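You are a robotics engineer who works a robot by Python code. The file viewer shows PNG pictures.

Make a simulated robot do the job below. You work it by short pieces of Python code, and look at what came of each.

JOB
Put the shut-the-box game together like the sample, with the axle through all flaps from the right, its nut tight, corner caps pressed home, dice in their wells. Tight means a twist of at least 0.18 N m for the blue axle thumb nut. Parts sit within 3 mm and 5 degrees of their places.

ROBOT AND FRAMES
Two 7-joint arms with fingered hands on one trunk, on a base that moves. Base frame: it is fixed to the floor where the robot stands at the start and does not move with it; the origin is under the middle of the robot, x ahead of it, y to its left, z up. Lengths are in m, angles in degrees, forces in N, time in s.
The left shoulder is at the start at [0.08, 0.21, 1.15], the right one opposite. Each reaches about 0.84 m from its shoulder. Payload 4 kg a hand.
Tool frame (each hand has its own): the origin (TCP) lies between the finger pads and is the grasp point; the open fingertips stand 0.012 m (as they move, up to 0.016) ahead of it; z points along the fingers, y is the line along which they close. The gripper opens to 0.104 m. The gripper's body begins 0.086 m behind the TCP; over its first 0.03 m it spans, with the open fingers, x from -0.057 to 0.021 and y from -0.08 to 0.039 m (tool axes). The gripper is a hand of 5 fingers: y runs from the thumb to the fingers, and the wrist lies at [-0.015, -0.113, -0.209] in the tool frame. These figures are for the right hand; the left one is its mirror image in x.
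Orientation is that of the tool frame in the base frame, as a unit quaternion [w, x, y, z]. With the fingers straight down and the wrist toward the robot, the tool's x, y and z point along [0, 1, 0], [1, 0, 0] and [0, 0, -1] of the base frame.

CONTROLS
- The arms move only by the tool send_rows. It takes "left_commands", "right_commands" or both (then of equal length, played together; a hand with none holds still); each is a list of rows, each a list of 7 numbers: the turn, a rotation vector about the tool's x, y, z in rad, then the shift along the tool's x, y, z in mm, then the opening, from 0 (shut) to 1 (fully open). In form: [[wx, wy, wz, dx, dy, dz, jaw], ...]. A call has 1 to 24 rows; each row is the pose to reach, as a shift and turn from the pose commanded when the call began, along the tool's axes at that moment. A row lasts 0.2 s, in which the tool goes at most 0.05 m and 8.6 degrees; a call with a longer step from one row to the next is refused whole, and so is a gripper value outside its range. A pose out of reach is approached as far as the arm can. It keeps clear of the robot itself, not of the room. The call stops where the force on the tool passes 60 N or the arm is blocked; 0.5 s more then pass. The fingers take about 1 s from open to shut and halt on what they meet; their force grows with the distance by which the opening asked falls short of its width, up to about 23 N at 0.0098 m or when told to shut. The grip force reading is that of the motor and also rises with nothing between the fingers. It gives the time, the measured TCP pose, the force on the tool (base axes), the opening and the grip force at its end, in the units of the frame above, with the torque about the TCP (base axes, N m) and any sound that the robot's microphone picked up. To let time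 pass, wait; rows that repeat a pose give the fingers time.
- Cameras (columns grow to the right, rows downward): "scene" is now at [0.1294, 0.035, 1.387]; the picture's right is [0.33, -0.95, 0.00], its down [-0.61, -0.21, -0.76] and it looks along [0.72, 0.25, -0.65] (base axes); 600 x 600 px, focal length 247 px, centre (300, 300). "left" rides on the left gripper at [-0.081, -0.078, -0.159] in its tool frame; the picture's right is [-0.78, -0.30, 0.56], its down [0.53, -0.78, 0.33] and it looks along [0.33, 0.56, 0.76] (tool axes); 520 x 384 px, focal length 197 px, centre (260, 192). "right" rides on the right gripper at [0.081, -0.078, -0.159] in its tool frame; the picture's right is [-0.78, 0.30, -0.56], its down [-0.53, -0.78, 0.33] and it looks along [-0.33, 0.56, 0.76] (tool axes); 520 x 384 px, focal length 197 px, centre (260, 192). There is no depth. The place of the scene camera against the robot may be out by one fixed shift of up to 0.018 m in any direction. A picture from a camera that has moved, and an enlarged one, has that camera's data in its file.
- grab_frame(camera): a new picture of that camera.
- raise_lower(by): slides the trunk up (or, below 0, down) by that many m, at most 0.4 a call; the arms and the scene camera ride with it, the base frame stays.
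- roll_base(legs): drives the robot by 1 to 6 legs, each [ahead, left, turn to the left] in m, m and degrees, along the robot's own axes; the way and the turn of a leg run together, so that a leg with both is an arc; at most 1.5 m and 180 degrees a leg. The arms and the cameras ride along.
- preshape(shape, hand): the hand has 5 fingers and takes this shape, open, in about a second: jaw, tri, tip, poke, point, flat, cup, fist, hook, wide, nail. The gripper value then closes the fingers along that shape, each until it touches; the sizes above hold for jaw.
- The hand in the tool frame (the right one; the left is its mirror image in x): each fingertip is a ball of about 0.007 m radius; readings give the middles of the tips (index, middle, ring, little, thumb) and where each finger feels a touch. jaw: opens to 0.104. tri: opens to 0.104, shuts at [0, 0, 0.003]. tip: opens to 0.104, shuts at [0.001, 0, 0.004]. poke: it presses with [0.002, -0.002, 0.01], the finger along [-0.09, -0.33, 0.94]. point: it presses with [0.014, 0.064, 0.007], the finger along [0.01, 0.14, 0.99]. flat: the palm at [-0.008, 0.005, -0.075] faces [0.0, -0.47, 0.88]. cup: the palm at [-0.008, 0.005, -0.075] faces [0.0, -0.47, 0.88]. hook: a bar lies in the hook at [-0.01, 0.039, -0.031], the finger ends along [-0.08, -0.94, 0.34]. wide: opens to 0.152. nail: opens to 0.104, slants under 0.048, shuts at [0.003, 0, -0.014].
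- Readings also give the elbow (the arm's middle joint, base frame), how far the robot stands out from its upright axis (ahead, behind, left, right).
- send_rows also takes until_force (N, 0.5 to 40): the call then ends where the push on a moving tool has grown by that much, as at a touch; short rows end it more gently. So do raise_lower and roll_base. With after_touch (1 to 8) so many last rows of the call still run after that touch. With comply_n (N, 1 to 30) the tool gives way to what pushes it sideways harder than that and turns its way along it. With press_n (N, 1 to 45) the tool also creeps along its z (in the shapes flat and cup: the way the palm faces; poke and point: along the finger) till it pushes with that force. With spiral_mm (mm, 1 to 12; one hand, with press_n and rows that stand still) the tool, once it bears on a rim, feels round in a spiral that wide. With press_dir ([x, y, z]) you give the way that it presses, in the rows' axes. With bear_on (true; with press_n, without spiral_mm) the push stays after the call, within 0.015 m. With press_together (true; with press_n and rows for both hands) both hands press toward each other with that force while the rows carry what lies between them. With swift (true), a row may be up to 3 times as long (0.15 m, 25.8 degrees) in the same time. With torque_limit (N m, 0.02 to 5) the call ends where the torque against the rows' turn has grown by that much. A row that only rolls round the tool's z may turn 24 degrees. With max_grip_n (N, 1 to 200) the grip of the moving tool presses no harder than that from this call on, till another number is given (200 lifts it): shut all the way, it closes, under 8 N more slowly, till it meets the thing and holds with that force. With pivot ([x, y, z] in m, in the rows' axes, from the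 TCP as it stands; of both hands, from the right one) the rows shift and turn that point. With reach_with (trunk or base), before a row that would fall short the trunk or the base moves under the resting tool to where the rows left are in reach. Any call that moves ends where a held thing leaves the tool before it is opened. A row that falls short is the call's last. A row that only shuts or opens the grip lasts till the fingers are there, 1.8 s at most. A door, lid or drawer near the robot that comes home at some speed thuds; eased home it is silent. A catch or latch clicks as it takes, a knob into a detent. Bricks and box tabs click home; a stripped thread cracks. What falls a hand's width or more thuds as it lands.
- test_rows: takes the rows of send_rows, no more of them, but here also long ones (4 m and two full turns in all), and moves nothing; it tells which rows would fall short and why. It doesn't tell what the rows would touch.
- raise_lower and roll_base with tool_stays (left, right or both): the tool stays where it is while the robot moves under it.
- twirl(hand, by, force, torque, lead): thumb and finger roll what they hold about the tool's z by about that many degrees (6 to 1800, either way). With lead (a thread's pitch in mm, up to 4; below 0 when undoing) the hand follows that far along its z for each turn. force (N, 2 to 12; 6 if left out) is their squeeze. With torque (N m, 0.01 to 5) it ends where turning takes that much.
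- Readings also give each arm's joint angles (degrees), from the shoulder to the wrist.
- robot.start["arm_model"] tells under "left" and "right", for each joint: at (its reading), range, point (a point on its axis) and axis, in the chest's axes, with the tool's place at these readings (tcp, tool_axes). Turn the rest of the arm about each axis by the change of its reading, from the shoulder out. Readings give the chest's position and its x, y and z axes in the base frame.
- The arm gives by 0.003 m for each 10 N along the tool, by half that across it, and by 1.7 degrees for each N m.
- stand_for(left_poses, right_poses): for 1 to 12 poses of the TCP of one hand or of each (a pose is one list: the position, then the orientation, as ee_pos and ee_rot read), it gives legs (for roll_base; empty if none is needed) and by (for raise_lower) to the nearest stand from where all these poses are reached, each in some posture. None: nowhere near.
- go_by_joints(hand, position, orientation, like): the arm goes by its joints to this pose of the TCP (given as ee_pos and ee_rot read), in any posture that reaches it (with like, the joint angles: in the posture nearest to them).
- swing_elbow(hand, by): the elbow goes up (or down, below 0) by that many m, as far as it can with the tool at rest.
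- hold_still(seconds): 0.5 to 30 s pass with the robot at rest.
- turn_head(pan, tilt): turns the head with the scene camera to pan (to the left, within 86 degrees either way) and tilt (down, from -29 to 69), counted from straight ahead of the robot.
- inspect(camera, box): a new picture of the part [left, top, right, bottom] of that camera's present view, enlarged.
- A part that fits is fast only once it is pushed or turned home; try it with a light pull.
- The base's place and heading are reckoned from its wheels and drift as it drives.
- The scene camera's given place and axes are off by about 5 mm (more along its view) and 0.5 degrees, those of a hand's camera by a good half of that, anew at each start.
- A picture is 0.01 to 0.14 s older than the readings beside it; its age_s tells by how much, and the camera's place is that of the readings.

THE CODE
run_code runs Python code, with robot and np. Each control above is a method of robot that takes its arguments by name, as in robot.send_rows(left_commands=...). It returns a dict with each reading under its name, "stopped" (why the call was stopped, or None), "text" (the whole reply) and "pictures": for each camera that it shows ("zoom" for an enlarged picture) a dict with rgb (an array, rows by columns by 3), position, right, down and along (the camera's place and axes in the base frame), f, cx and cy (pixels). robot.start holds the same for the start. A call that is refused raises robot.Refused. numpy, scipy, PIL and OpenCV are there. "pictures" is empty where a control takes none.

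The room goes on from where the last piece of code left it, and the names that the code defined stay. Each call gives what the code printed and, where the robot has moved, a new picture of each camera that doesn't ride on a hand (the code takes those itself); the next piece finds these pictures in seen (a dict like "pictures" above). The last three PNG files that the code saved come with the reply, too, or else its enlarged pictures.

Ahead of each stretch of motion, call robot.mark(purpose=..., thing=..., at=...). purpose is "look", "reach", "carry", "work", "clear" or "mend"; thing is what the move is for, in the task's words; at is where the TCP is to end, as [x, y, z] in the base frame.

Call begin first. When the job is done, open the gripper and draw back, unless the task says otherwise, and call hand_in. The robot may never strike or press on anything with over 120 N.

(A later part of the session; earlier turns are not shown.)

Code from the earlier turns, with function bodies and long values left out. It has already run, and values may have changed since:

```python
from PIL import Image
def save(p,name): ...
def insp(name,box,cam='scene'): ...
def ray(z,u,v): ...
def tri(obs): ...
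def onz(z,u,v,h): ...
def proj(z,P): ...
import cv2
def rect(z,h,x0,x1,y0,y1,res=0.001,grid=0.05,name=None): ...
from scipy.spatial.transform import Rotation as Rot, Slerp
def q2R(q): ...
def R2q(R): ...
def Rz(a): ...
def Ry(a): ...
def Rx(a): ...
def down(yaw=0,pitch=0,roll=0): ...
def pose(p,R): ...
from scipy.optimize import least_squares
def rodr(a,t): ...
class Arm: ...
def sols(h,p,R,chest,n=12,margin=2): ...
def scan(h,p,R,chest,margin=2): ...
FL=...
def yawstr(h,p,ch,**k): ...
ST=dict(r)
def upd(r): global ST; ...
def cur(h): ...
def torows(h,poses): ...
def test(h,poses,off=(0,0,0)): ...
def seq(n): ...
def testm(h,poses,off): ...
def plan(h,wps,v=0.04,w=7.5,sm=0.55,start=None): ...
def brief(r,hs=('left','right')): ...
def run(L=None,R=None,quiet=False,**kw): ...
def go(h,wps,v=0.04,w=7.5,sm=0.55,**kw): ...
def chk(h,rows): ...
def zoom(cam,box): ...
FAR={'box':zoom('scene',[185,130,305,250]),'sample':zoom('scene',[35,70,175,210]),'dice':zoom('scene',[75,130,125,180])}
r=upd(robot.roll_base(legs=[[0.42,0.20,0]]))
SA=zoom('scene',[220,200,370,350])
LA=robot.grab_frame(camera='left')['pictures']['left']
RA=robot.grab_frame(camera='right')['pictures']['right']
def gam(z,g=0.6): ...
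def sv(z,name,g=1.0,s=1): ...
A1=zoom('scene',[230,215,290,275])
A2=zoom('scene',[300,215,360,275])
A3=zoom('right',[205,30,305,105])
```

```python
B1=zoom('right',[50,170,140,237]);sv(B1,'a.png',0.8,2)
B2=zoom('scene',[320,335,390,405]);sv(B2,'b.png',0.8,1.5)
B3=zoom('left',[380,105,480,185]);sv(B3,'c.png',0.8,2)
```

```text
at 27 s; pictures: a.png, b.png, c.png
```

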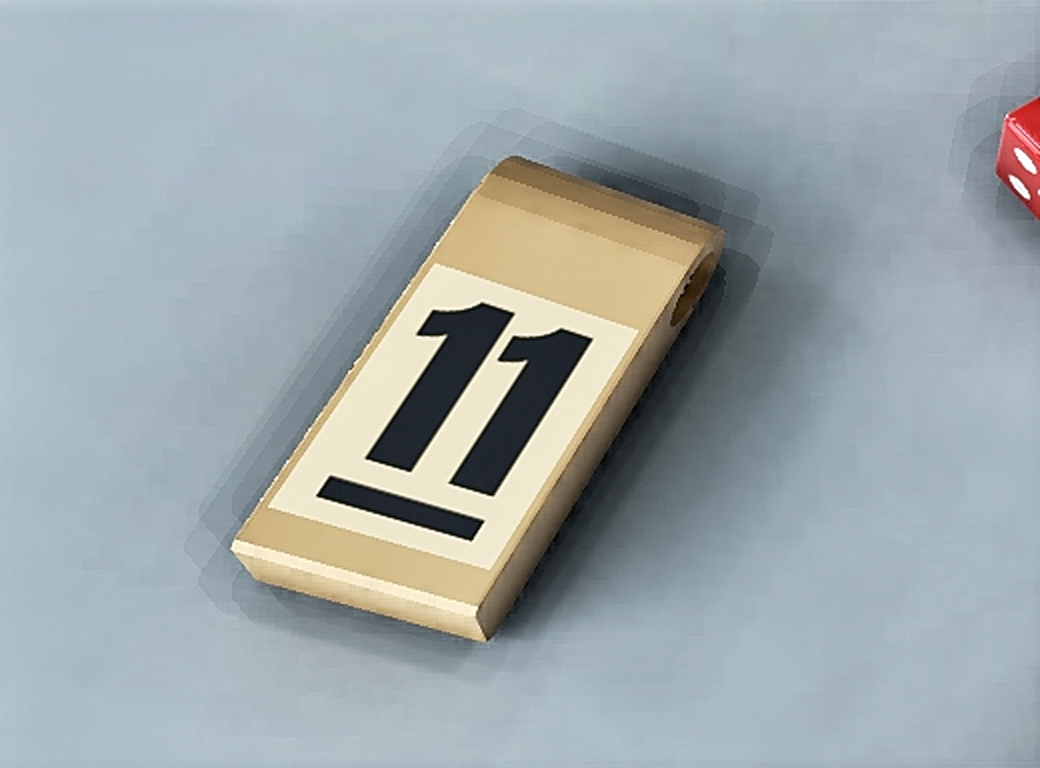

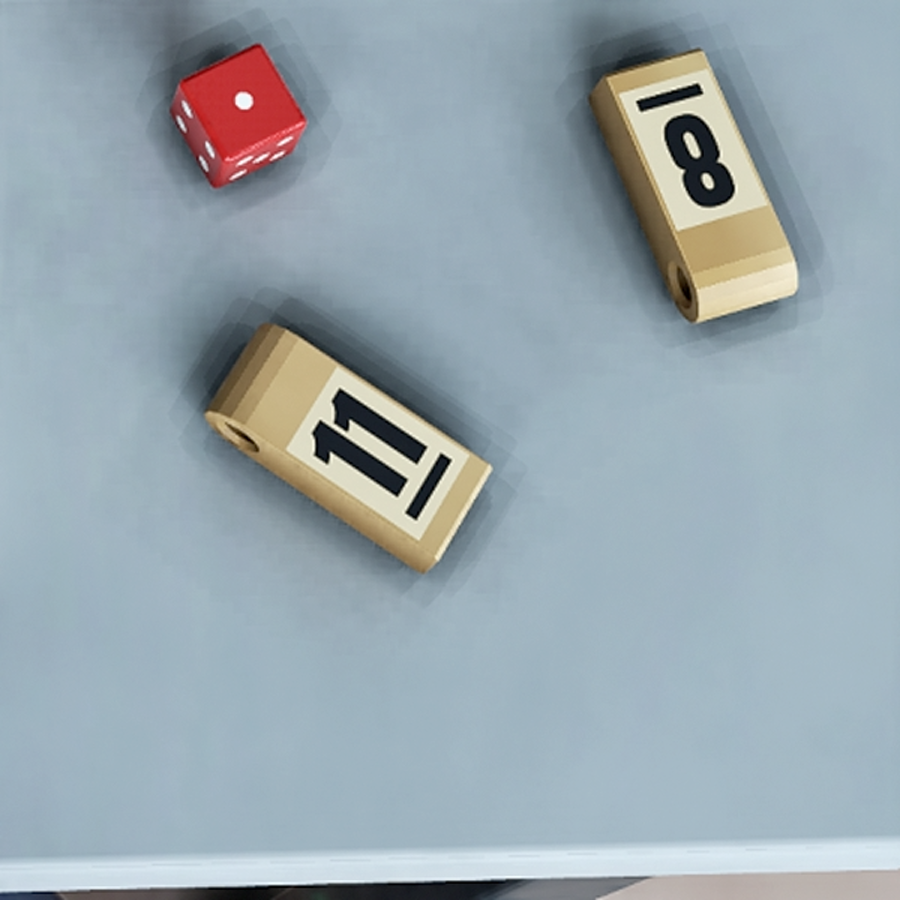

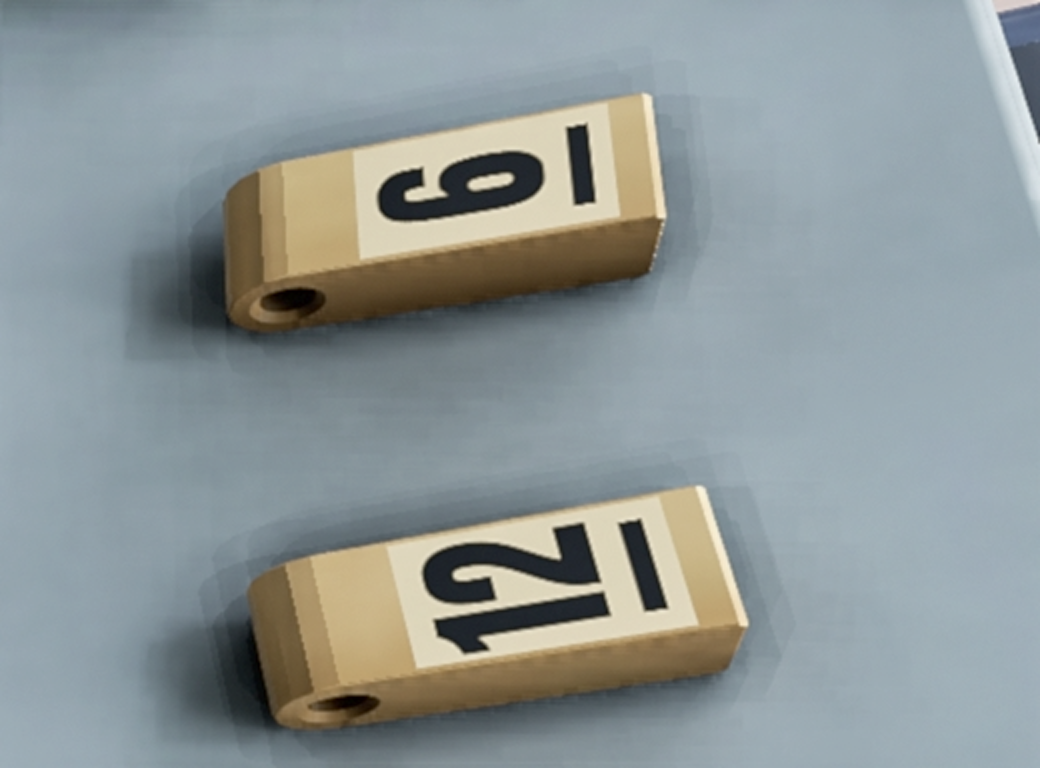

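```python
CAL={c:np.zeros(6) for c in ('scene','left','right')}
SIZE={'scene':(600,600),'left':(520,384),'right':(520,384)}
def camR(z):
    Rm=np.stack([z['right'],z['down'],z['along']],1);U,_,V=np.linalg.svd(Rm);return U@V
def cal(z,c=None):
    c=CAL[z['cam']] if c is None else c
    R0=z['R0'];R=R0@Rot.from_rotvec(c[3:]).as_matrix()
    z['position']=z['p0']+R0@c[:3];z['right'],z['down'],z['along']=R[:,0],R[:,1],R[:,2];return z
def tag(z,cam):
    z=dict(z);z['cam']=cam;z['R0']=camR(z);z['p0']=np.array(z['position']);return cal(z)
def frame(cam): return tag(robot.grab_frame(camera=cam)['pictures'][cam],cam)
def zoom(cam,box): return tag(robot.inspect(camera=cam,box=[float(b) for b in box])['pictures']['zoom'],cam)
def zoomat(F,P,rad=0.04,minw=None):
    """enlarged view round the point P (base frame), F = full frame of that camera now"""
    cam=F['cam'];W,H=SIZE[cam];P=np.asarray(P,float)
    if (P-F['position'])@F['along']<0.02: return None
    uv=proj(F,P[None]+rad*np.array([[1,0,0],[-1,0,0],[0,1,0],[0,-1,0],[0,0,.5],[0,0,-.5]]));c=proj(F,P)
    if not(0<c[0]<W and 0<c[1]<H): return None
    hw=np.abs(uv-c).max(0);w=max(2*hw[0],2*hw[1]*W/H,minw or W/6);w=min(w,W);h=w*H/W
    l=np.clip(c[0]-w/2,0,W-w);t=np.clip(c[1]-h/2,0,H-h)
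    return zoom(cam,[round(l),round(t),min(W,round(l+w)),min(H,round(t+h))])
def patch(z,P,ex,ey,hx,hy,res):
    """image of the plane through P; picture up = ex, picture left = ey"""
    a=np.arange(hx,-hx,-res)-res/2;b=np.arange(hy,-hy,-res)-res/2
    G=np.asarray(P)+a[:,None,None]*ex+b[None,:,None]*ey
    uv=proj(z,G).astype(np.float32)
    im=cv2.remap(z['rgb'],uv[...,0]-0.5,uv[...,1]-0.5,cv2.INTER_CUBIC)
    return im,(lambda r,c: np.asarray(P)+(hx-(r+0.5)*res)*ex+(hy-(c+0.5)*res)*ey)
def hv(t): t=np.radians(t);return np.array([np.cos(t),np.sin(t),0]),np.array([-np.sin(t),np.cos(t),0])
def label(z,P,ex,ey,half=0.036,res=0.00015,dbg=None):
    im,back=patch(z,P,ex,ey,half,half,res);f=cv2.GaussianBlur(im.astype(np.float32),(0,0),1.0)
    ra=f[...,2]/(f[...,0]+1);br=f[...,0]
    m0=((ra>0.76)&(ra<0.98)&(br>110)).astype(np.uint8)
    m=cv2.morphologyEx(m0,cv2.MORPH_OPEN,np.ones((5,5),np.uint8))
    dark=(br<80).astype(np.uint8)
    n,lab,st,ce=cv2.connectedComponentsWithStats(m)
    c0=np.array(im.shape[:2])/2
    cand=[i for i in range(1,n) if st[i,4]*res*res>1.2e-4]
    if not cand: return None
    i=min(cand,key=lambda i:np.linalg.norm(ce[i]-c0))
    ys,xs=np.nonzero(lab==i);pts=np.stack([xs,ys],1).astype(np.float32)
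    box=cv2.boxPoints(cv2.minAreaRect(pts));cc=box.mean(0)
    # order: FL(top-left in patch), FR, BR, BL
    box=box[np.argsort(np.arctan2(box[:,1]-cc[1],box[:,0]-cc[0]))]
    best=None
    for k in range(4):
        b=np.roll(box,-k,0);up=(b[0]+b[1]-b[2]-b[3])/2
        if np.linalg.norm(up)<np.linalg.norm(b[1]-b[0]): continue
        if best is None or -up[1]>best[0]: best=(-up[1],b)
    box=best[1];lines=[];rms=[]
    from scipy.ndimage import map_coordinates
    sig=(f[...,2]-0.62*f[...,0])
    for k in range(4):
        a,b=box[k],box[(k+1)%4];d=(b-a)/np.linalg.norm(b-a);nn=np.array([d[1],-d[0]]);E=[]
        for t in np.linspace(0.08,0.92,30):
            s=np.arange(-10,6.1,0.25);q=a+(b-a)*t+s[:,None]*nn
            v=map_coordinates(sig,[q[:,1],q[:,0]],order=1);bb=map_coordinates(br,[q[:,1],q[:,0]],order=1)
            g=-np.gradient(v);g[bb<0.72*np.median(br[lab==i])]=0
            j=np.argmax(g);lo,hi=max(0,j-6),j+7;w_=np.clip(g[lo:hi],0,None)
            if w_.sum()>0: E.append((q[lo:hi]*w_[:,None]).sum(0)/w_.sum())
        E=np.array(E,np.float32)
        if len(E)<8: return None
        vx,vy,x0,y0=cv2.fitLine(E,cv2.DIST_HUBER,0.5,0.01,0.01).ravel();nv=np.array([-vy,vx]);lines.append((nv,nv@[x0,y0]));rms.append(np.median(np.abs(E@nv-nv@[x0,y0])))
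    C=np.array([np.linalg.solve(np.array([lines[k-1][0],lines[k][0]]),[lines[k-1][1],lines[k][1]]) for k in range(4)])
    if dbg is not None:
        o=im.copy();cv2.polylines(o,[np.round(C).astype(np.int32)],True,(255,0,0),1);cv2.circle(o,tuple(int(x) for x in C[0]),4,(0,255,0),1);dbg.append(o)
    W=np.array([back(r,c) for c,r in C]);return W,max(rms)
def nrm(z,W):
    q=(np.asarray(W)-z['position'])@np.stack([z['right'],z['down'],z['along']],1);return q[...,:2]/q[...,2:]
def sheet(ims,name,cols=6,s=0.4):
    ims=[cv2.resize(i,None,fx=s,fy=s,interpolation=cv2.INTER_AREA) for i in ims]
    while len(ims)%cols: ims.append(np.zeros_like(ims[0]))
    Image.fromarray(np.vstack([np.hstack(ims[i:i+cols]) for i in range(0,len(ims),cols)])).save(name)
FS=frame('scene');FP={}
pix={12:(202,376),6:(229,376),5:(266,363),10:(305,358),11:(348,369),8:(374,348),1:(303,330),4:(260,330),3:(199,321),7:(207,285),9:(214,243),2:(357,224)}
dbg=[];OBS=[]
for n,(u,v) in pix.items():
    P=onz(FS,u,v,0.816);z=zoomat(FS,P);o=label(z,P,*hv(FL[n][2]),dbg=dbg)
    if o is None: print(n,'none');continue
    W,e=o;c=W.mean(0);d=(W[0]+W[1]-W[2]-W[3])/2;FP[n]=np.r_[c[:2],np.degrees(np.arctan2(d[1],d[0]))]
    print(n,FP[n],'len %.1f wid %.1f'%(1000*np.linalg.norm(d),500*np.linalg.norm(W[0]+W[3]-W[1]-W[2])),'e %.2f'%e)
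    OBS.append(dict(cam='scene',p0=z['p0'],R0=z['R0'],id=('T',n),xy=nrm(z,W)))
sheet(dbg,'a.png',4,0.55)
```

```text
12 [0.6572 0.4436 3.2105] len 30.4 wid 20.2 e 0.63
6 [ 0.6546  0.3751 -3.9845] len 30.3 wid 20.2 e 0.41
5 [  0.6881   0.2839 -21.4559] len 30.3 wid 20.2 e 0.36
10 [  0.7019   0.1846 -74.3484] len 30.3 wid 20.1 e 0.26
11 [ 0.6686  0.0693 53.5886] len 30.3 wid 20.2 e 0.35
8 [   0.7292   -0.0027 -165.1325] len 30.3 wid 20.0 e 0.34
1 [   0.7831    0.1883 -113.7312] len 30.3 wid 20.5 e 1.12
4 [   0.7858    0.3085 -132.9412] len 30.3 wid 20.1 e 0.17
3 [   0.8186    0.4757 -176.0533] len 30.3 wid 20.1 e 0.88
7 [ 0.9288  0.4744 26.9845] len 30.2 wid 20.1 e 0.29
9 none
2 [   1.1738   -0.0141 -107.2165] len 30.2 wid 20.0 e 0.67
at 27 s; pictures: a.png
```

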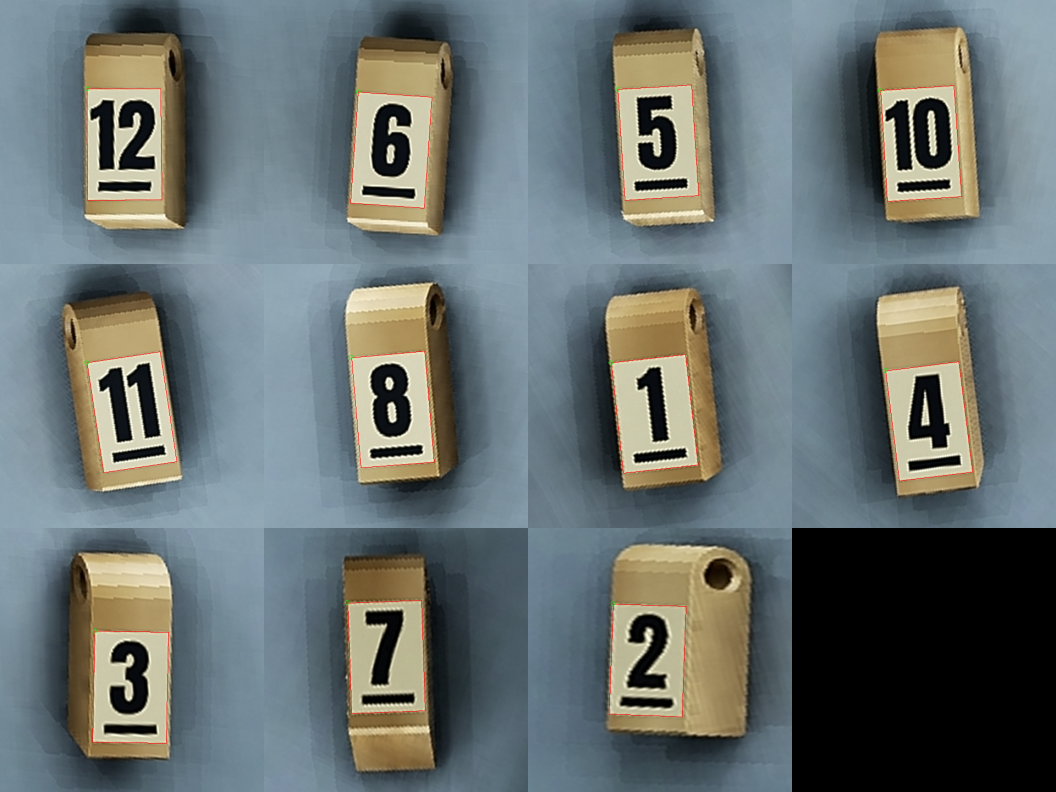

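```python
import inspect as _i
from scipy.ndimage import map_coordinates
def label(z,P,ex,ey,half=0.036,res=0.00015,dbg=None):
    im,back=patch(z,P,ex,ey,half,half,res);f=cv2.GaussianBlur(im.astype(np.float32),(0,0),1.0)
    ra=f[...,2]/(f[...,0]+1);br=f[...,0];c0=np.array(im.shape[:2])/2;best=None
    for th in (0.68,0.71,0.74,0.77,0.80):
      for bt in (80,130):
        m=cv2.morphologyEx(((ra>th)&(ra<0.98)&(br>bt)).astype(np.uint8),cv2.MORPH_OPEN,np.ones((5,5),np.uint8))
        n,lab_,st,ce=cv2.connectedComponentsWithStats(m)
        for i in range(1,n):
            if st[i,4]*res*res<1.2e-4: continue
            ys,xs=np.nonzero(lab_==i);rc=cv2.minAreaRect(np.stack([xs,ys],1).astype(np.float32))
            sz=np.sort(rc[1])*res;s=abs(sz[0]-0.020)+abs(sz[1]-0.030)+0.1*np.linalg.norm(ce[i]-c0)*res
            if best is None or s<best[0]: best=(s,rc,lab_==i)
    if best is None or best[0]>0.008: return None
    box=cv2.boxPoints(best[1]);cc=box.mean(0);mb=np.median(br[best[2]])
    box=box[np.argsort(np.arctan2(box[:,1]-cc[1],box[:,0]-cc[0]))]
    bb_=None
    for k in range(4):
        b=np.roll(box,-k,0);up=(b[0]+b[1]-b[2]-b[3])/2
        if np.linalg.norm(up)<np.linalg.norm(b[1]-b[0]): continue
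        if bb_ is None or -up[1]>bb_[0]: bb_=(-up[1],b)
    box=bb_[1];lines=[];rms=[]
    sig=(f[...,2]-0.3*f[...,0])
    for k in range(4):
        a,b=box[k],box[(k+1)%4];d=(b-a)/np.linalg.norm(b-a);nn=np.array([d[1],-d[0]]);E=[]
        for t in np.linspace(0.06,0.94,40):
            s=np.arange(-9,5.1,0.25);q=a+(b-a)*t+s[:,None]*nn
            v=map_coordinates(sig,[q[:,1],q[:,0]],order=1);bb=map_coordinates(br,[q[:,1],q[:,0]],order=1)
            g=-np.gradient(v);g[bb<0.72*mb]=0
            j=np.argmax(g);lo,hi=max(0,j-6),j+7;w_=np.clip(g[lo:hi],0,None)
            if w_.sum()>0: E.append((q[lo:hi]*w_[:,None]).sum(0)/w_.sum())
        E=np.array(E,np.float32)
        if len(E)<8: return None
        vx,vy,x0,y0=cv2.fitLine(E,cv2.DIST_HUBER,0.5,0.01,0.01).ravel();nv=np.array([-vy,vx]);lines.append((nv,nv@[x0,y0]));rms.append(np.median(np.abs(E@nv-nv@[x0,y0])))
    C=np.array([np.linalg.solve(np.array([lines[k-1][0],lines[k][0]]),[lines[k-1][1],lines[k][1]]) for k in range(4)])
    if dbg is not None:
        o=im.copy();cv2.polylines(o,[np.round(C).astype(np.int32)],True,(255,0,0),1);cv2.circle(o,tuple(int(x) for x in C[0]),4,(0,255,0),1);dbg.append(o)
    W=np.array([back(r,c) for c,r in C]);return W,max(rms)
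HT=0.816
def wpose(W):
    c=W.mean(0);d=(W[0]+W[1]-W[2]-W[3])/2;e=(W[0]+W[3]-W[1]-W[2])/2
    return np.r_[c[:2],np.degrees(np.arctan2(d[1],d[0]))],np.linalg.norm(d),np.linalg.norm(e)
def observe(F,ns,dbg=None,add=True,pr=True):
    out={}
    for n in ns:
        P=np.r_[FP[n][:2],HT];z=zoomat(F,P)
        if z is None: continue
        o=label(z,P,*hv(FP[n][2]),dbg=dbg)
        if o is None: continue
        W,e=o;ps,l,w=wpose(W);uv=proj(z,W);H_,W_=z['rgb'].shape[:2]
        ok=abs(l-0.030)<0.0013 and abs(w-0.020)<0.001 and e<1.5 and uv.min()>2 and uv[:,0].max()<W_-2 and uv[:,1].max()<H_-2
        if pr: print(F['cam'],n,'d %s'%((ps-FP[n])*[1000,1000,1]).round(2),'len %.1f wid %.1f e %.2f'%(l*1000,w*1000,e),'' if ok else 'BAD')
        if ok:
            out[n]=ps
            if add: OBS.append(dict(cam=F['cam'],p0=z['p0'],R0=z['R0'],id=('T',n),xy=nrm(z,W)))
    return out
FP[9]=np.r_[onz(FS,214,243,HT)[:2],95]
OBS=[];dbg=[]
FP.update(observe(FS,list(FP)))
FLf=frame('left');FRf=frame('right')
observe(FLf,list(FP),dbg);observe(FRf,list(FP),dbg)
sheet(dbg,'a.png',6,0.4)
```

```text
scene 12 d [ 0.01  0.06 -0.03] len 30.3 wid 20.2 e 0.83 
scene 6 d [-0.01  0.01 -0.03] len 30.3 wid 20.3 e 0.53 
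scene 5 d [ 0.    0.05 -0.03] len 30.3 wid 20.2 e 0.46 
scene 10 d [0.02 0.01 0.  ] len 30.3 wid 20.1 e 0.42 
scene 11 d [ 0.19 -0.13  0.04] len 30.3 wid 20.6 e 0.13 
scene 8 d [ 0.   -0.02  0.08] len 30.3 wid 20.1 e 0.32 
scene 1 d [ 0.03 -0.    0.17] len 30.3 wid 20.5 e 0.58 
scene 4 d [ 0.   -0.   -0.02] len 30.3 wid 20.1 e 0.07 
scene 3 d [-0.01  0.26 -0.04] len 30.3 wid 20.6 e 0.93 
scene 7 d [-0.   -0.03 -0.13] len 30.2 wid 20.1 e 0.44 
scene 2 d [ 0.01 -0.04  0.18] len 30.2 wid 20.0 e 0.90 
scene 9 d [ 2.61 -2.77  1.45] len 30.2 wid 20.2 e 0.57 
left 12 d [ 12.79 -11.29   0.43] len 30.3 wid 20.3 e 0.16 
left 6 d [ 13.14 -11.28   0.5 ] len 30.4 wid 20.3 e 0.17 
left 5 d [ 13.65 -11.09   0.53] len 30.3 wid 20.2 e 0.37 
left 10 d [ 14.18 -11.11   0.42] len 30.4 wid 20.2 e 0.26 
left 1 d [ 14.19 -10.47   0.16] len 30.5 wid 20.4 e 0.36 
left 4 d [ 13.74 -10.45   0.39] len 30.4 wid 20.3 e 0.18 
left 3 d [ 12.82 -10.42   0.48] len 30.3 wid 20.2 e 0.24 
left 7 d [12.93 -9.38  0.44] len 30.4 wid 20.4 e 0.20 
left 2 d [16.32 -7.92  0.82] len 30.4 wid 19.7 e 1.30 
right 6 d [ 12.93 -15.28   0.63] len 29.7 wid 19.8 e 0.16 
right 5 d [ 12.76 -13.11   0.45] len 29.6 wid 19.8 e 0.20 
right 10 d [ 13.06 -10.96   0.3 ] len 29.7 wid 19.8 e 0.07 
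right 11 d [14.17 -8.76  0.4 ] len 29.7 wid 19.8 e 0.12 
right 8 d [13.72 -7.33  0.06] len 29.7 wid 19.8 e 0.17 
right 1 d [ 11.43 -10.44   0.32] len 29.7 wid 19.8 e 0.21 
right 4 d [ 10.85 -12.96   0.28] len 29.7 wid 19.8 e 0.09 
right 7 d [  7.36 -15.24   0.45] len 29.7 wid 19.7 e 0.37 
right 9 d [  4.94 -13.72   0.4 ] len 29.7 wid 19.9 e 0.97
at 27 s; pictures: a.png
```

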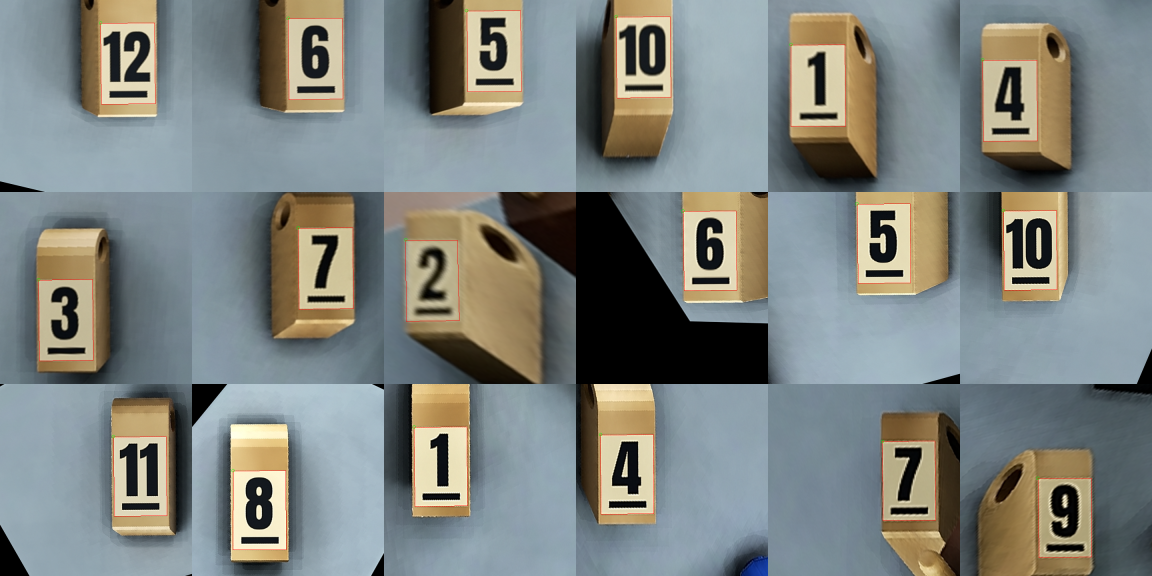

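```python
CAMS=['scene','left','right']
LS=np.array([0.030,0.020])
def corners(ps,h,LS):
    ex,ey=hv(ps[2]);c=np.r_[ps[:2],h]
    return np.array([c+a*LS[0]/2*ex+b*LS[1]/2*ey for a,b in ((1,1),(1,-1),(-1,-1),(-1,1))])
LP={('T',n):np.array(FP[n]) for n in FP}   # label poses (table T / in box B)
HH={'T':HT,'B':0.84}
PTS={}  # free 3D points
EXTRA=[] # extra residual functions
def ba(pr=True,vs=(0.0004,0.0012)):
    global HT,LS
    ids=sorted({o['id'] for o in OBS if o['id'] in LP},key=str);pids=sorted({o['id'] for o in OBS if o['id'] in PTS},key=str)
    views=sorted({(o['cam'],tuple(np.round(o['p0'],4))) for o in OBS});vi={v:i for i,v in enumerate(views)}
    hk=sorted(HH)
    x0=np.r_[np.concatenate([CAL[c] for c in CAMS]),[HH[k] for k in hk],LS,np.concatenate([LP[i]*[1,1,0.01] for i in ids]),np.concatenate([PTS[i] for i in pids]) if pids else [],np.zeros(6*len(views))]
    a=18+len(hk);b=a+2;c_=b+3*len(ids);d=c_+3*len(pids)
    sig=np.r_[[.012]*3,[.009]*3,[.003]*3,[.005]*3,[.003]*3,[.005]*3]
    ii={k:i for i,k in enumerate(ids)};pi={k:i for i,k in enumerate(pids)}
    ov=[vi[(o['cam'],tuple(np.round(o['p0'],4)))] for o in OBS]
    vc=[CAMS.index(v[0]) for v in views]
    def res(x,split=False):
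        V=x[d:].reshape(-1,6);Cc=x[:18].reshape(3,6)[vc]+V;Rv=Rot.from_rotvec(Cc[:,3:]).as_matrix();out=[]
        for o,k in zip(OBS,ov):
            R=o['R0']@Rv[k];p=o['p0']+o['R0']@Cc[k,:3]
            if o['id'] in ii:
                j=b+3*ii[o['id']];W=corners(x[j:j+3]*[1,1,100],x[18+hk.index(o['id'][0])],x[a:b])
            else:
                j=c_+3*pi[o['id']];W=x[None,j:j+3]
            q=(W-p)@R;out.append(((q[:,:2]/q[:,2:]-o['xy'])/o.get('s',0.0004)).ravel())
        if split: return out
        out+=[x[:18]/sig,(V/np.r_[[vs[0]]*3,[vs[1]]*3]).ravel(),(x[a:b]-[0.03,0.02])/0.0005,(x[18:a]-[HH[k] for k in hk])/0.05]
        out+=[np.atleast_1d(f(x[:18].reshape(3,6),dict(zip(hk,x[18:a])))) for f in EXTRA]
        return np.concatenate(out)
    s=least_squares(res,x0,loss='soft_l1',x_scale=0.001,max_nfev=25);x=s.x
    for i,cn in enumerate(CAMS): CAL[cn]=x[6*i:6*i+6].copy()
    for i,k in enumerate(hk): HH[k]=x[18+i]
    HT=HH['T'];LS=x[a:b].copy()
    for k,i in ii.items():
        LP[k]=x[b+3*i:b+3*i+3]*[1,1,100]
        if k[0]=='T': FP[k[1]]=LP[k].copy()
    for k,i in pi.items(): PTS[k]=x[c_+3*i:c_+3*i+3].copy()
    if pr:
        sd=np.sqrt(np.diag(np.linalg.pinv(s.jac.T@s.jac)))
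        for i,cn in enumerate(CAMS): print(cn,(CAL[cn][:3]*1000).round(1),np.degrees(CAL[cn][3:]).round(2),'sd',(sd[6*i:6*i+3]*1000).round(1),np.degrees(sd[6*i+3:6*i+6]).round(2))
        rr=res(x,True);print('H',{k:round(v,4) for k,v in HH.items()},'sd',(sd[18:a]*1000).round(1),'LS',LS*1000,'rms',np.sqrt(np.mean(np.concatenate(rr)**2)).round(2),'views',len(views),'view corr max mm/deg',(np.abs(x[d:].reshape(-1,6)[:,:3]).max()*1000).round(2),np.degrees(np.abs(x[d:].reshape(-1,6)[:,3:]).max()).round(3))
ba()
for n in FP: print(n,FP[n])
```

```text
scene [ 3.5 -3.   8.9] [ 0.21  0.04 -0.21] sd [3.9 5.  4.7] [0.09 0.14 0.19]
left [ 7.1  2.5 -2. ] [ 0.06 -0.09  0.1 ] sd [5.2 4.  3.5] [0.13 0.1  0.16]
right [-3.8 -3.6 -5.4] [-0.06 -0.05  0.13] sd [4.9 4.8 3.8] [0.13 0.1  0.17]
H {'T': np.float64(0.8161), 'B': np.float64(0.84)} sd [50.   4.9] LS [30.0138 20.0176] rms 0.35 views 3 view corr max mm/deg 0.06 0.005
12 [0.6643 0.4362 3.4153]
6 [ 0.6619  0.3684 -3.7305]
5 [  0.6955   0.2783 -21.2019]
10 [  0.7096   0.18   -74.1451]
11 [ 0.6769  0.0656 53.8536]
8 [   0.7374   -0.0058 -165.0396]
1 [   0.7899    0.1839 -113.397 ]
4 [   0.7923    0.303  -132.8409]
3 [   0.8242    0.4687 -175.7161]
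7 [ 0.9335  0.4679 27.098 ]
2 [   1.1799   -0.0162 -106.8674]
9 [ 1.0993  0.4659 96.6932]
at 27 s; pictures: none, as the robot has not moved
```

```python
def tips(h):
    p,R=cur(h);return p+np.array(ST[h+'_fingertips'])@R.T
def drawball(im,z,P,r=0.007,col=(255,0,0),s=1):
    d=P-z['position'];d/=np.linalg.norm(d);a=np.cross(d,[0,0,1.]);a/=np.linalg.norm(a);b=np.cross(d,a)
    t=np.linspace(0,2*np.pi,40);uv=(proj(z,P+r*(np.cos(t)[:,None]*a+np.sin(t)[:,None]*b))*s-0.5)
    cv2.polylines(im,[np.round(uv*16).astype(np.int32)],True,col,1,cv2.LINE_AA,4)
FS=frame('scene');FLf=frame('left');FRf=frame('right')
ims=[];TZ={}
for h,F in (('left',FLf),('right',FRf),('left',FS),('right',FS)):
    for k in (0,4):
        P=tips(h)[k];z=zoomat(F,P,0.018,minw=30);TZ[(F['cam'],h,k)]=z
        im=z['rgb'].copy();drawball(im,z,P)
        c=proj(z,P);im=cv2.getRectSubPix(im,(380,380),(float(c[0]),float(c[1])));ims.append(im)
sheet(ims,'a.png',4,0.8)
```

```text
at 27 s; pictures: a.png
```

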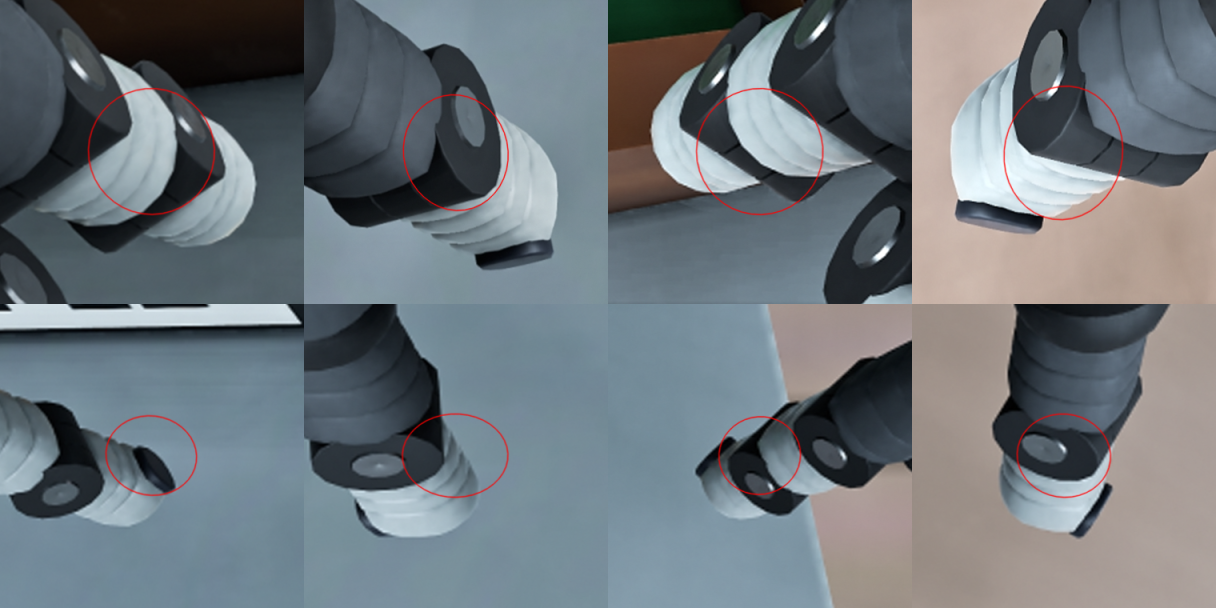

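```python
offs={('left','left',0):(48,39),('left','left',4):(41,48),('right','right',0):(-54,-18),('right','right',4):(-53,12),
('scene','left',0):(-31,32),('scene','left',4):(-27,42),('scene','right',0):(-22,26),('scene','right',4):(-18,38)}
TIPOBS=[]
for key,(du,dv) in offs.items():
    z=TZ[key];P=tips(key[1])[key[2]];uv=proj(z,P)+np.array([du,dv])/0.8
    TIPOBS.append((CAMS.index(key[0]),z['p0'],z['R0'],P,(uv-[z['cx'],z['cy']])/z['f']))
def tipres(C,H):
    out=[]
    for k,p0,R0,P,xy in TIPOBS:
        q=(P-p0-R0@C[k,:3])@(R0@Rot.from_rotvec(C[k,3:]).as_matrix());out.append((q[:2]/q[2]-xy)*q[2]/0.0012)
    return np.concatenate(out)
EXTRA=[tipres]
_ls=least_squares
def least_squares(f,x0,**k):
    if k.get('loss')=='soft_l1': k['loss']='huber';k['f_scale']=3.0
    return _ls(f,x0,**k)
ba();print(tipres(np.array([CAL[c] for c in CAMS]),HH).round(1)*1.2)
ims=[]
for key,z in TZ.items():
    P=tips(key[1])[key[2]];cal(z);im=z['rgb'].copy();drawball(im,z,P)
    c=proj(z,P);im=cv2.getRectSubPix(im,(380,380),(float(c[0]),float(c[1])));ims.append(im)
sheet(ims,'a.png',4,0.8)
for n in FP: print(n,FP[n])
```

```text
scene [ 7.  -8.9 11. ] [ 0.21  0.07 -0.17] sd [1.2 0.8 0.9] [0.08 0.1  0.08]
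left [ 1.8 -1.6  1.7] [ 0.08 -0.08  0.12] sd [0.7 0.9 1. ] [0.08 0.08 0.09]
right [ 2.4 -2.3 -3.3] [-0.06 -0.04  0.15] sd [0.7 0.8 1.1] [0.09 0.08 0.09]
H {'T': np.float64(0.8183), 'B': np.float64(0.84)} sd [50.   1.3] LS [29.9545 19.9818] rms 0.35 views 3 view corr max mm/deg 0.15 0.019
[-0.24 -0.36  0.36 -0.36 -0.12  0.72 -0.24 -1.56  0.48  0.36 -0.96 -0.72  0.84  0.96  0.36 -0.6 ]
12 [0.6704 0.4322 3.3825]
6 [ 0.668   0.3645 -3.7652]
5 [  0.7015   0.2745 -21.2312]
10 [  0.7155   0.1764 -74.1721]
11 [ 0.6828  0.0622 53.8299]
8 [   0.7431   -0.009  -165.0749]
1 [   0.7957    0.1803 -113.4354]
4 [   0.7981    0.2991 -132.8732]
3 [   0.83      0.4645 -175.7524]
7 [ 0.9391  0.4636 27.0793]
2 [   1.1847   -0.0197 -106.8687]
9 [ 1.1046  0.4616 96.6753]
at 27 s; pictures: a.png
```

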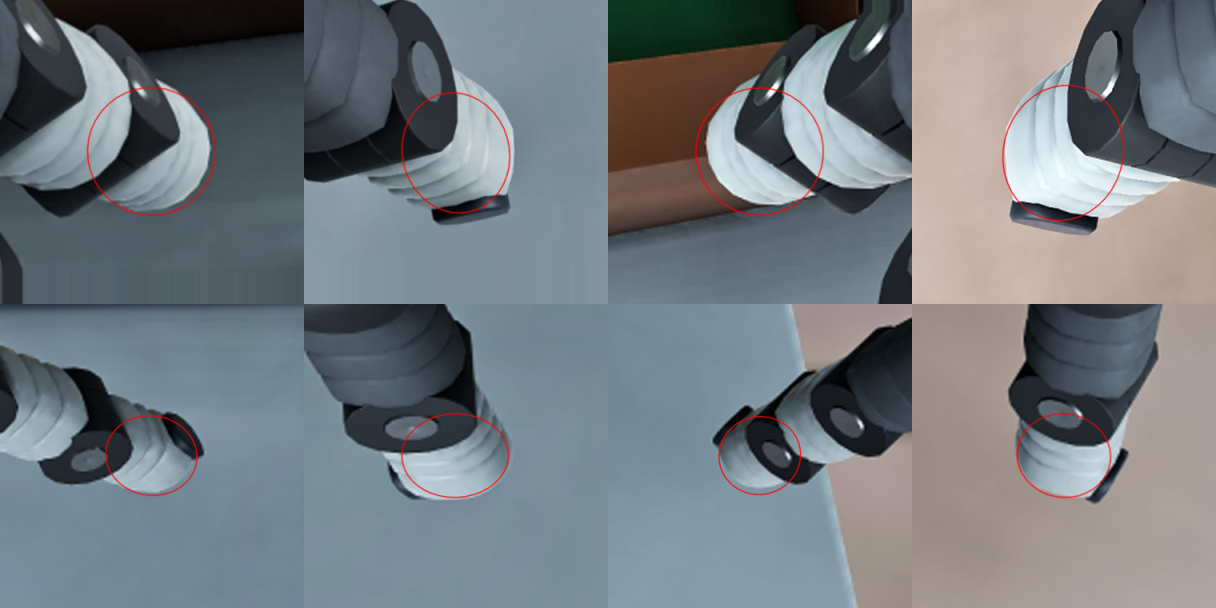

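```python
def gpatch(z,P,ex,ey,hx,hy,res,step=0.005,g=1.0,alpha=0.35):
    im,back=patch(z,P,ex,ey,hx,hy,res)
    if g!=1: im=(255*(im/255.)**g).astype(np.uint8)
    im=np.ascontiguousarray(im);ov=im.copy()
    for a in np.arange(-int(hx/step),int(hx/step)+1)*step:
        r=int(round((hx-a)/res-0.5));cv2.line(ov,(0,r),(im.shape[1],r),(0,255,255) if abs(a)>1e-9 else (255,0,255),1)
    for b in np.arange(-int(hy/step),int(hy/step)+1)*step:
        c=int(round((hy-b)/res-0.5));cv2.line(ov,(c,0),(c,im.shape[0]),(0,255,255) if abs(b)>1e-9 else (255,0,255),1)
    im=cv2.addWeighted(im,1-alpha,ov,alpha,0)
    for a in np.arange(-int(hx/step),int(hx/step)+1)*step: cv2.putText(im,'%g'%round(a*1000,1),(0,int((hx-a)/res)-2),0,0.4,(255,255,0),1)
    for b in np.arange(-int(hy/step),int(hy/step)+1)*step: cv2.putText(im,'%g'%round(b*1000,1),(int((hy-b)/res)+2,12),0,0.4,(255,255,0),1)
    return im
def put(ims,name,ax=1):
    if ax==1:
        H=max(i.shape[0] for i in ims);ims=[np.pad(i,((0,H-i.shape[0]),(0,4),(0,0))) for i in ims]
    else:
        W=max(i.shape[1] for i in ims);ims=[np.pad(i,((0,4),(0,W-i.shape[1]),(0,0))) for i in ims]
    Image.fromarray(np.concatenate(ims,ax)).save(name)
FS=frame('scene');FLf=frame('left');FRf=frame('right');EZ=np.array([0,0,1.])
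def fl(n): return np.r_[FP[n][:2],HT],*hv(FP[n][2])
P,ex,ey=fl(11);z=zoomat(FRf,P,0.04);i1=gpatch(z,P,ex,ey,0.036,0.02,0.0001)
P,ex,ey=fl(8);z=zoomat(FRf,P,0.04);i2=gpatch(z,P,ex,ey,0.036,0.02,0.0001)
put([i1,i2],'a.png')
P,ex,ey=fl(6);z=zoomat(FLf,P,0.04);i1=gpatch(z,P+0.011*ey,EZ,ex,0.022,0.04,0.0001,g=0.7)
P,ex,ey=fl(5);z=zoomat(FRf,P,0.04);i2=gpatch(z,P-0.011*ey,EZ,ex,0.022,0.04,0.0001,g=0.7)
put([i1,i2],'b.png',0)
```

```text
at 27 s; pictures: a.png, b.png
```

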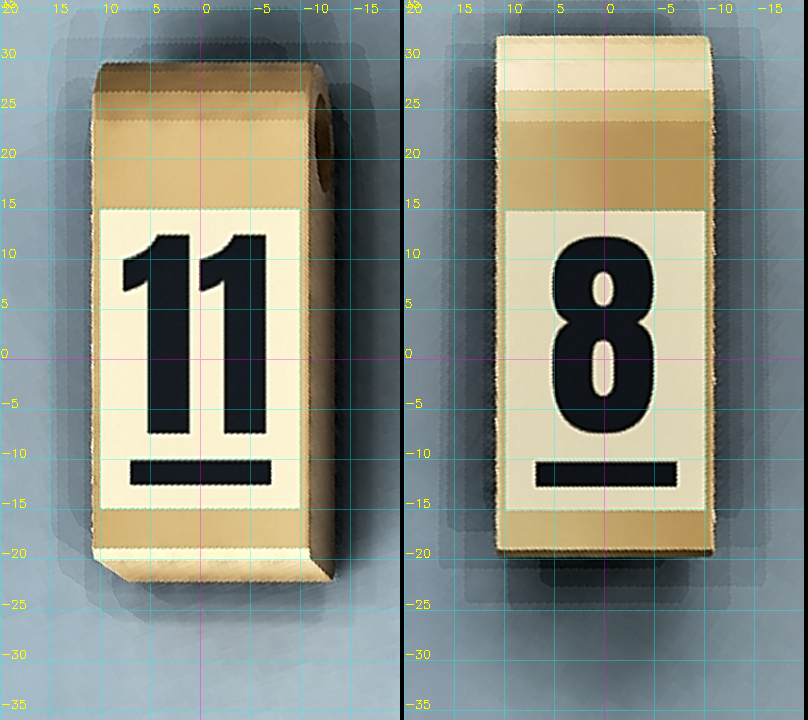

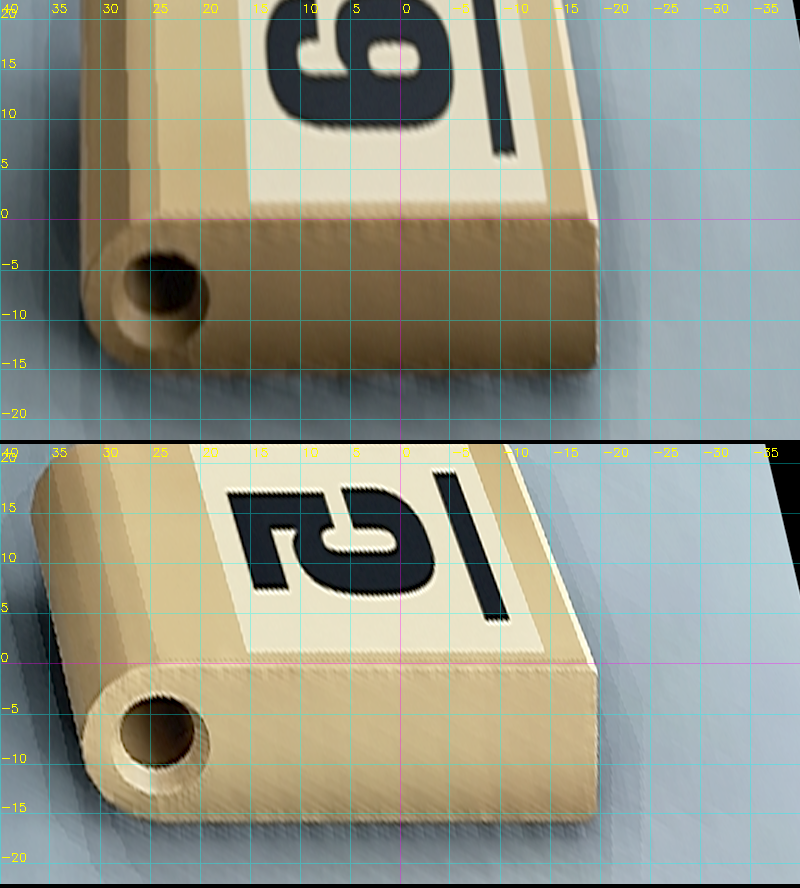

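```python
A1=tag(A1,'scene');A2=tag(A2,'scene');A3=tag(A3,'right');SA=tag(SA,'scene')
def t2(a,b): return tri([(A1,a[0]/1.5,a[1]/1.5),(A3,b[0]/2,b[1]/2)])
for k,a,b in (('wall top rear inner',(229,238),(688,357)),('peg top',(169,248),(663,296)),('hole',(215,434),(539,361)),('ledge rear corner',(249,309),(645,425)),('felt corner',(202,707),(324,392)),('rear rail top rear',(228,390),(578,377)),('rear rail top front',(224,409),(563,378)),('front rail top rear',(191,616),(388,331)),('front rail top front',(188,632),(374,325))):
    print(k,t2(a,b))
A4=zoomat(FLf,[1.045,0.07,0.83],0.06);sv(A4,'a.png',0.55,2)
A5=zoomat(FRf,[1.045,0.34,0.83],0.04,minw=50);sv(A5,'b.png',0.55,2)
A6=zoomat(FS,[1.045,0.35,0.83],0.04,minw=40);sv(A6,'c.png',0.55,1.5)
```

```text
wall top rear inner (array([1.1189, 0.3556, 0.8547]), [0.3, 0.3])
peg top (array([1.11  , 0.3663, 0.861 ]), [0.4, 0.4])
hole (array([1.0774, 0.3575, 0.8406]), [0.0, 0.0])
ledge rear corner (array([1.1201, 0.3555, 0.8324]), [0.2, 0.2])
felt corner (array([1.0259, 0.3606, 0.8144]), [0.2, 0.2])
rear rail top rear (array([1.0899, 0.3558, 0.8404]), [0.2, 0.2])
rear rail top front (array([1.0866, 0.3568, 0.8383]), [0.2, 0.2])
front rail top rear (array([1.0326, 0.3593, 0.8361]), [0.0, 0.0])
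front rail top front (array([1.0281, 0.3594, 0.8366]), [0.0, 0.0])
at 27 s; pictures: a.png, b.png, c.png
```

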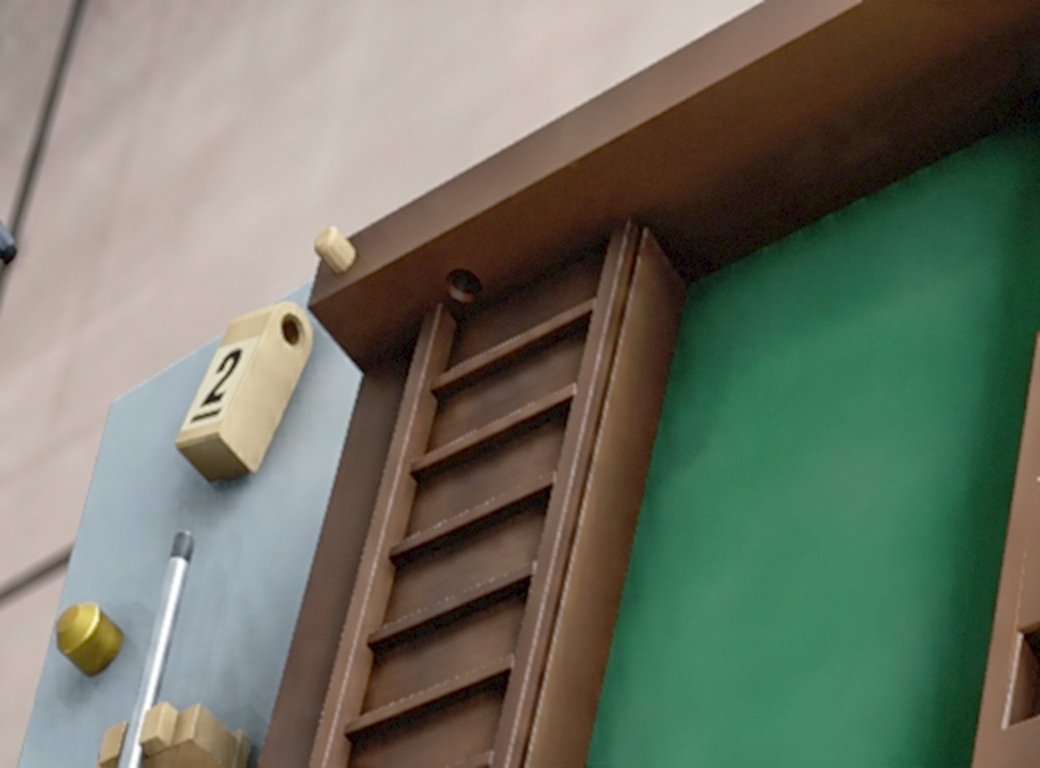

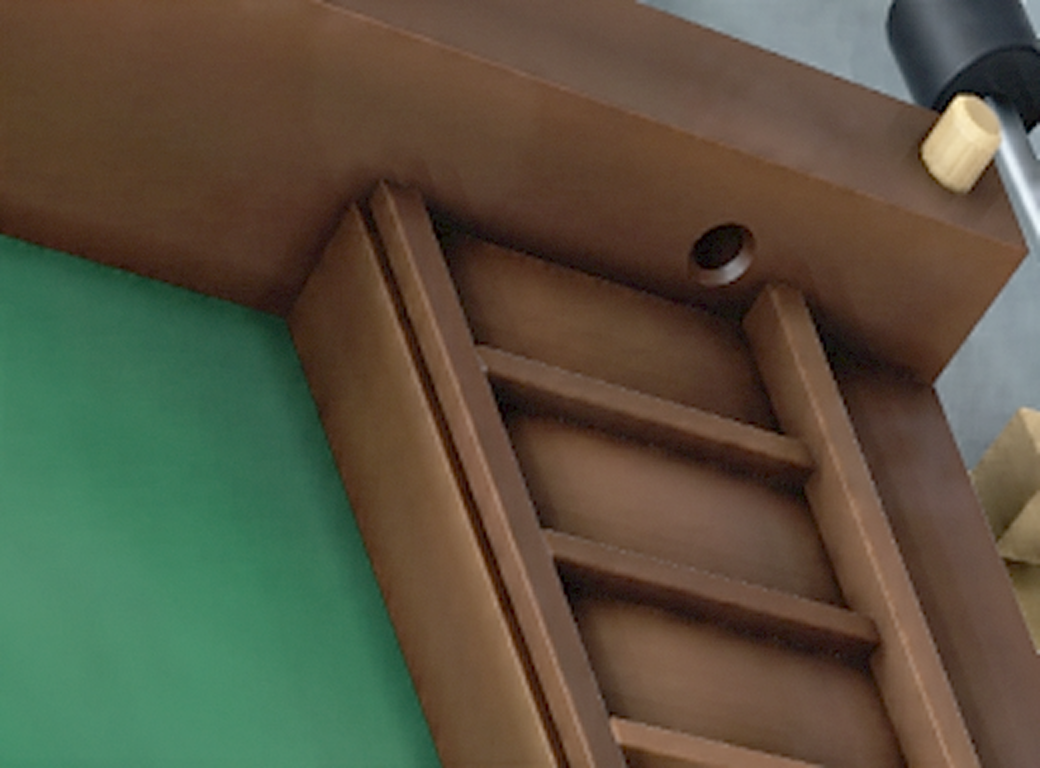

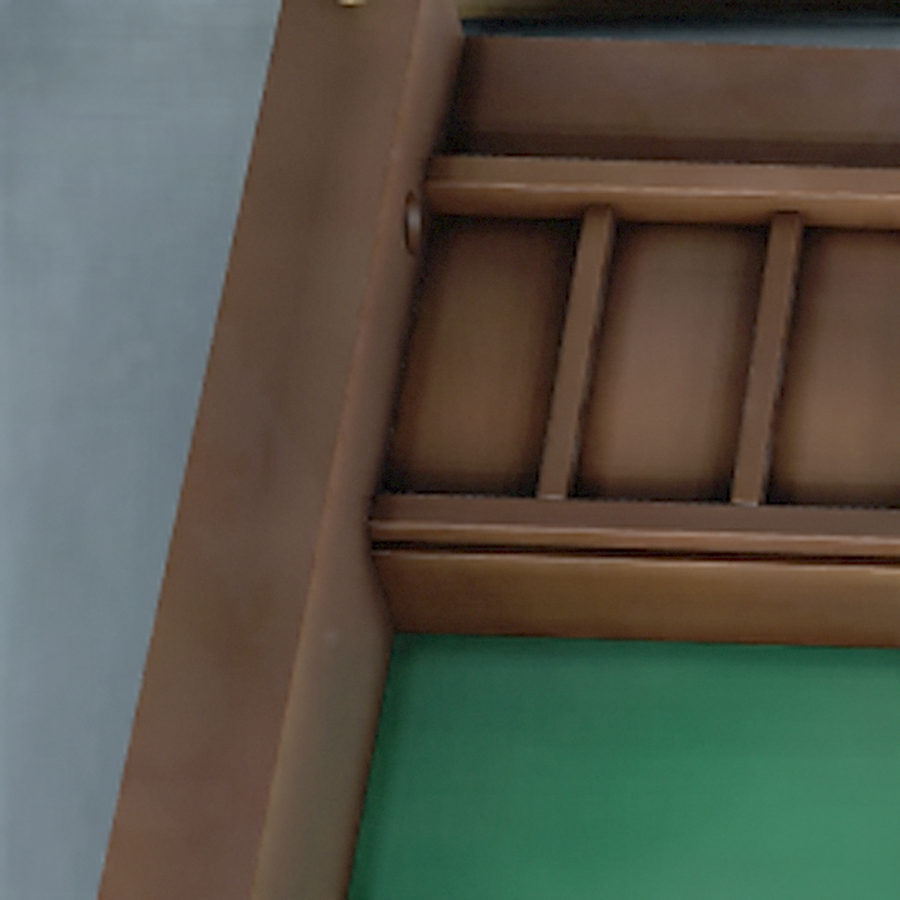

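```python
SA=zoom('scene',[220,200,370,350])
for k,(u,v) in dict(RL=(77,122),RR=(524,136),FL=(22,394),FR=(546,411)).items(): print(k,onz(SA,u,v,0.8545))
for k,(z,u,v) in dict(RLo=(A1,138,235),RLi=(A1,229,238),RRi=(A2,673,283),RRo=(A2,764,286)).items(): print(k,onz(z,u/1.5,v/1.5,0.8545))
a=onz(A1,229/1.5,238/1.5,0.8545);b=onz(A2,673/1.5,283/1.5,0.8545)
BY=np.degrees(np.arctan2(-(a-b)[0],(a-b)[1]));print(BY,np.linalg.norm(a-b))
bx,by=hv(BY);BO=(a+b)/2-0.0415*bx;BO[2]=0.8323;print(BO)
def B(x,y,z=0): 
    bx,by=hv(BY);return BO+x*bx+y*by+z*EZ
i1=gpatch(A5,B(-0.015,0.155,0),EZ,-bx,0.026,0.06,0.0001,g=0.55)
i2=gpatch(A4,B(-0.015,-0.155,0),EZ,-bx,0.026,0.06,0.0001,g=0.55)
put([i1,i2],'a.png',0)
i1=gpatch(A1,B(-0.015,0.10,0.004),bx,by,0.04,0.06,0.0001,g=0.55)
put([i1],'b.png',0)
i1=gpatch(A2,B(-0.015,-0.10,0.004),bx,by,0.04,0.06,0.0001,g=0.55)
put([i1],'c.png',0)
```

```text
RL [1.1213 0.375  0.8545]
RR [1.1019 0.0174 0.8545]
FL [0.8728 0.3876 0.8545]
FR [0.8547 0.0303 0.8545]
RLo [1.1206 0.3751 0.8545]
RLi [1.1195 0.3556 0.8545]
RRi [1.1027 0.0369 0.8545]
RRo [1.1016 0.0176 0.8545]
-3.0138032167676276 0.3191538706031193
[1.0696 0.1984 0.8323]
at 27 s; pictures: a.png, b.png, c.png
```

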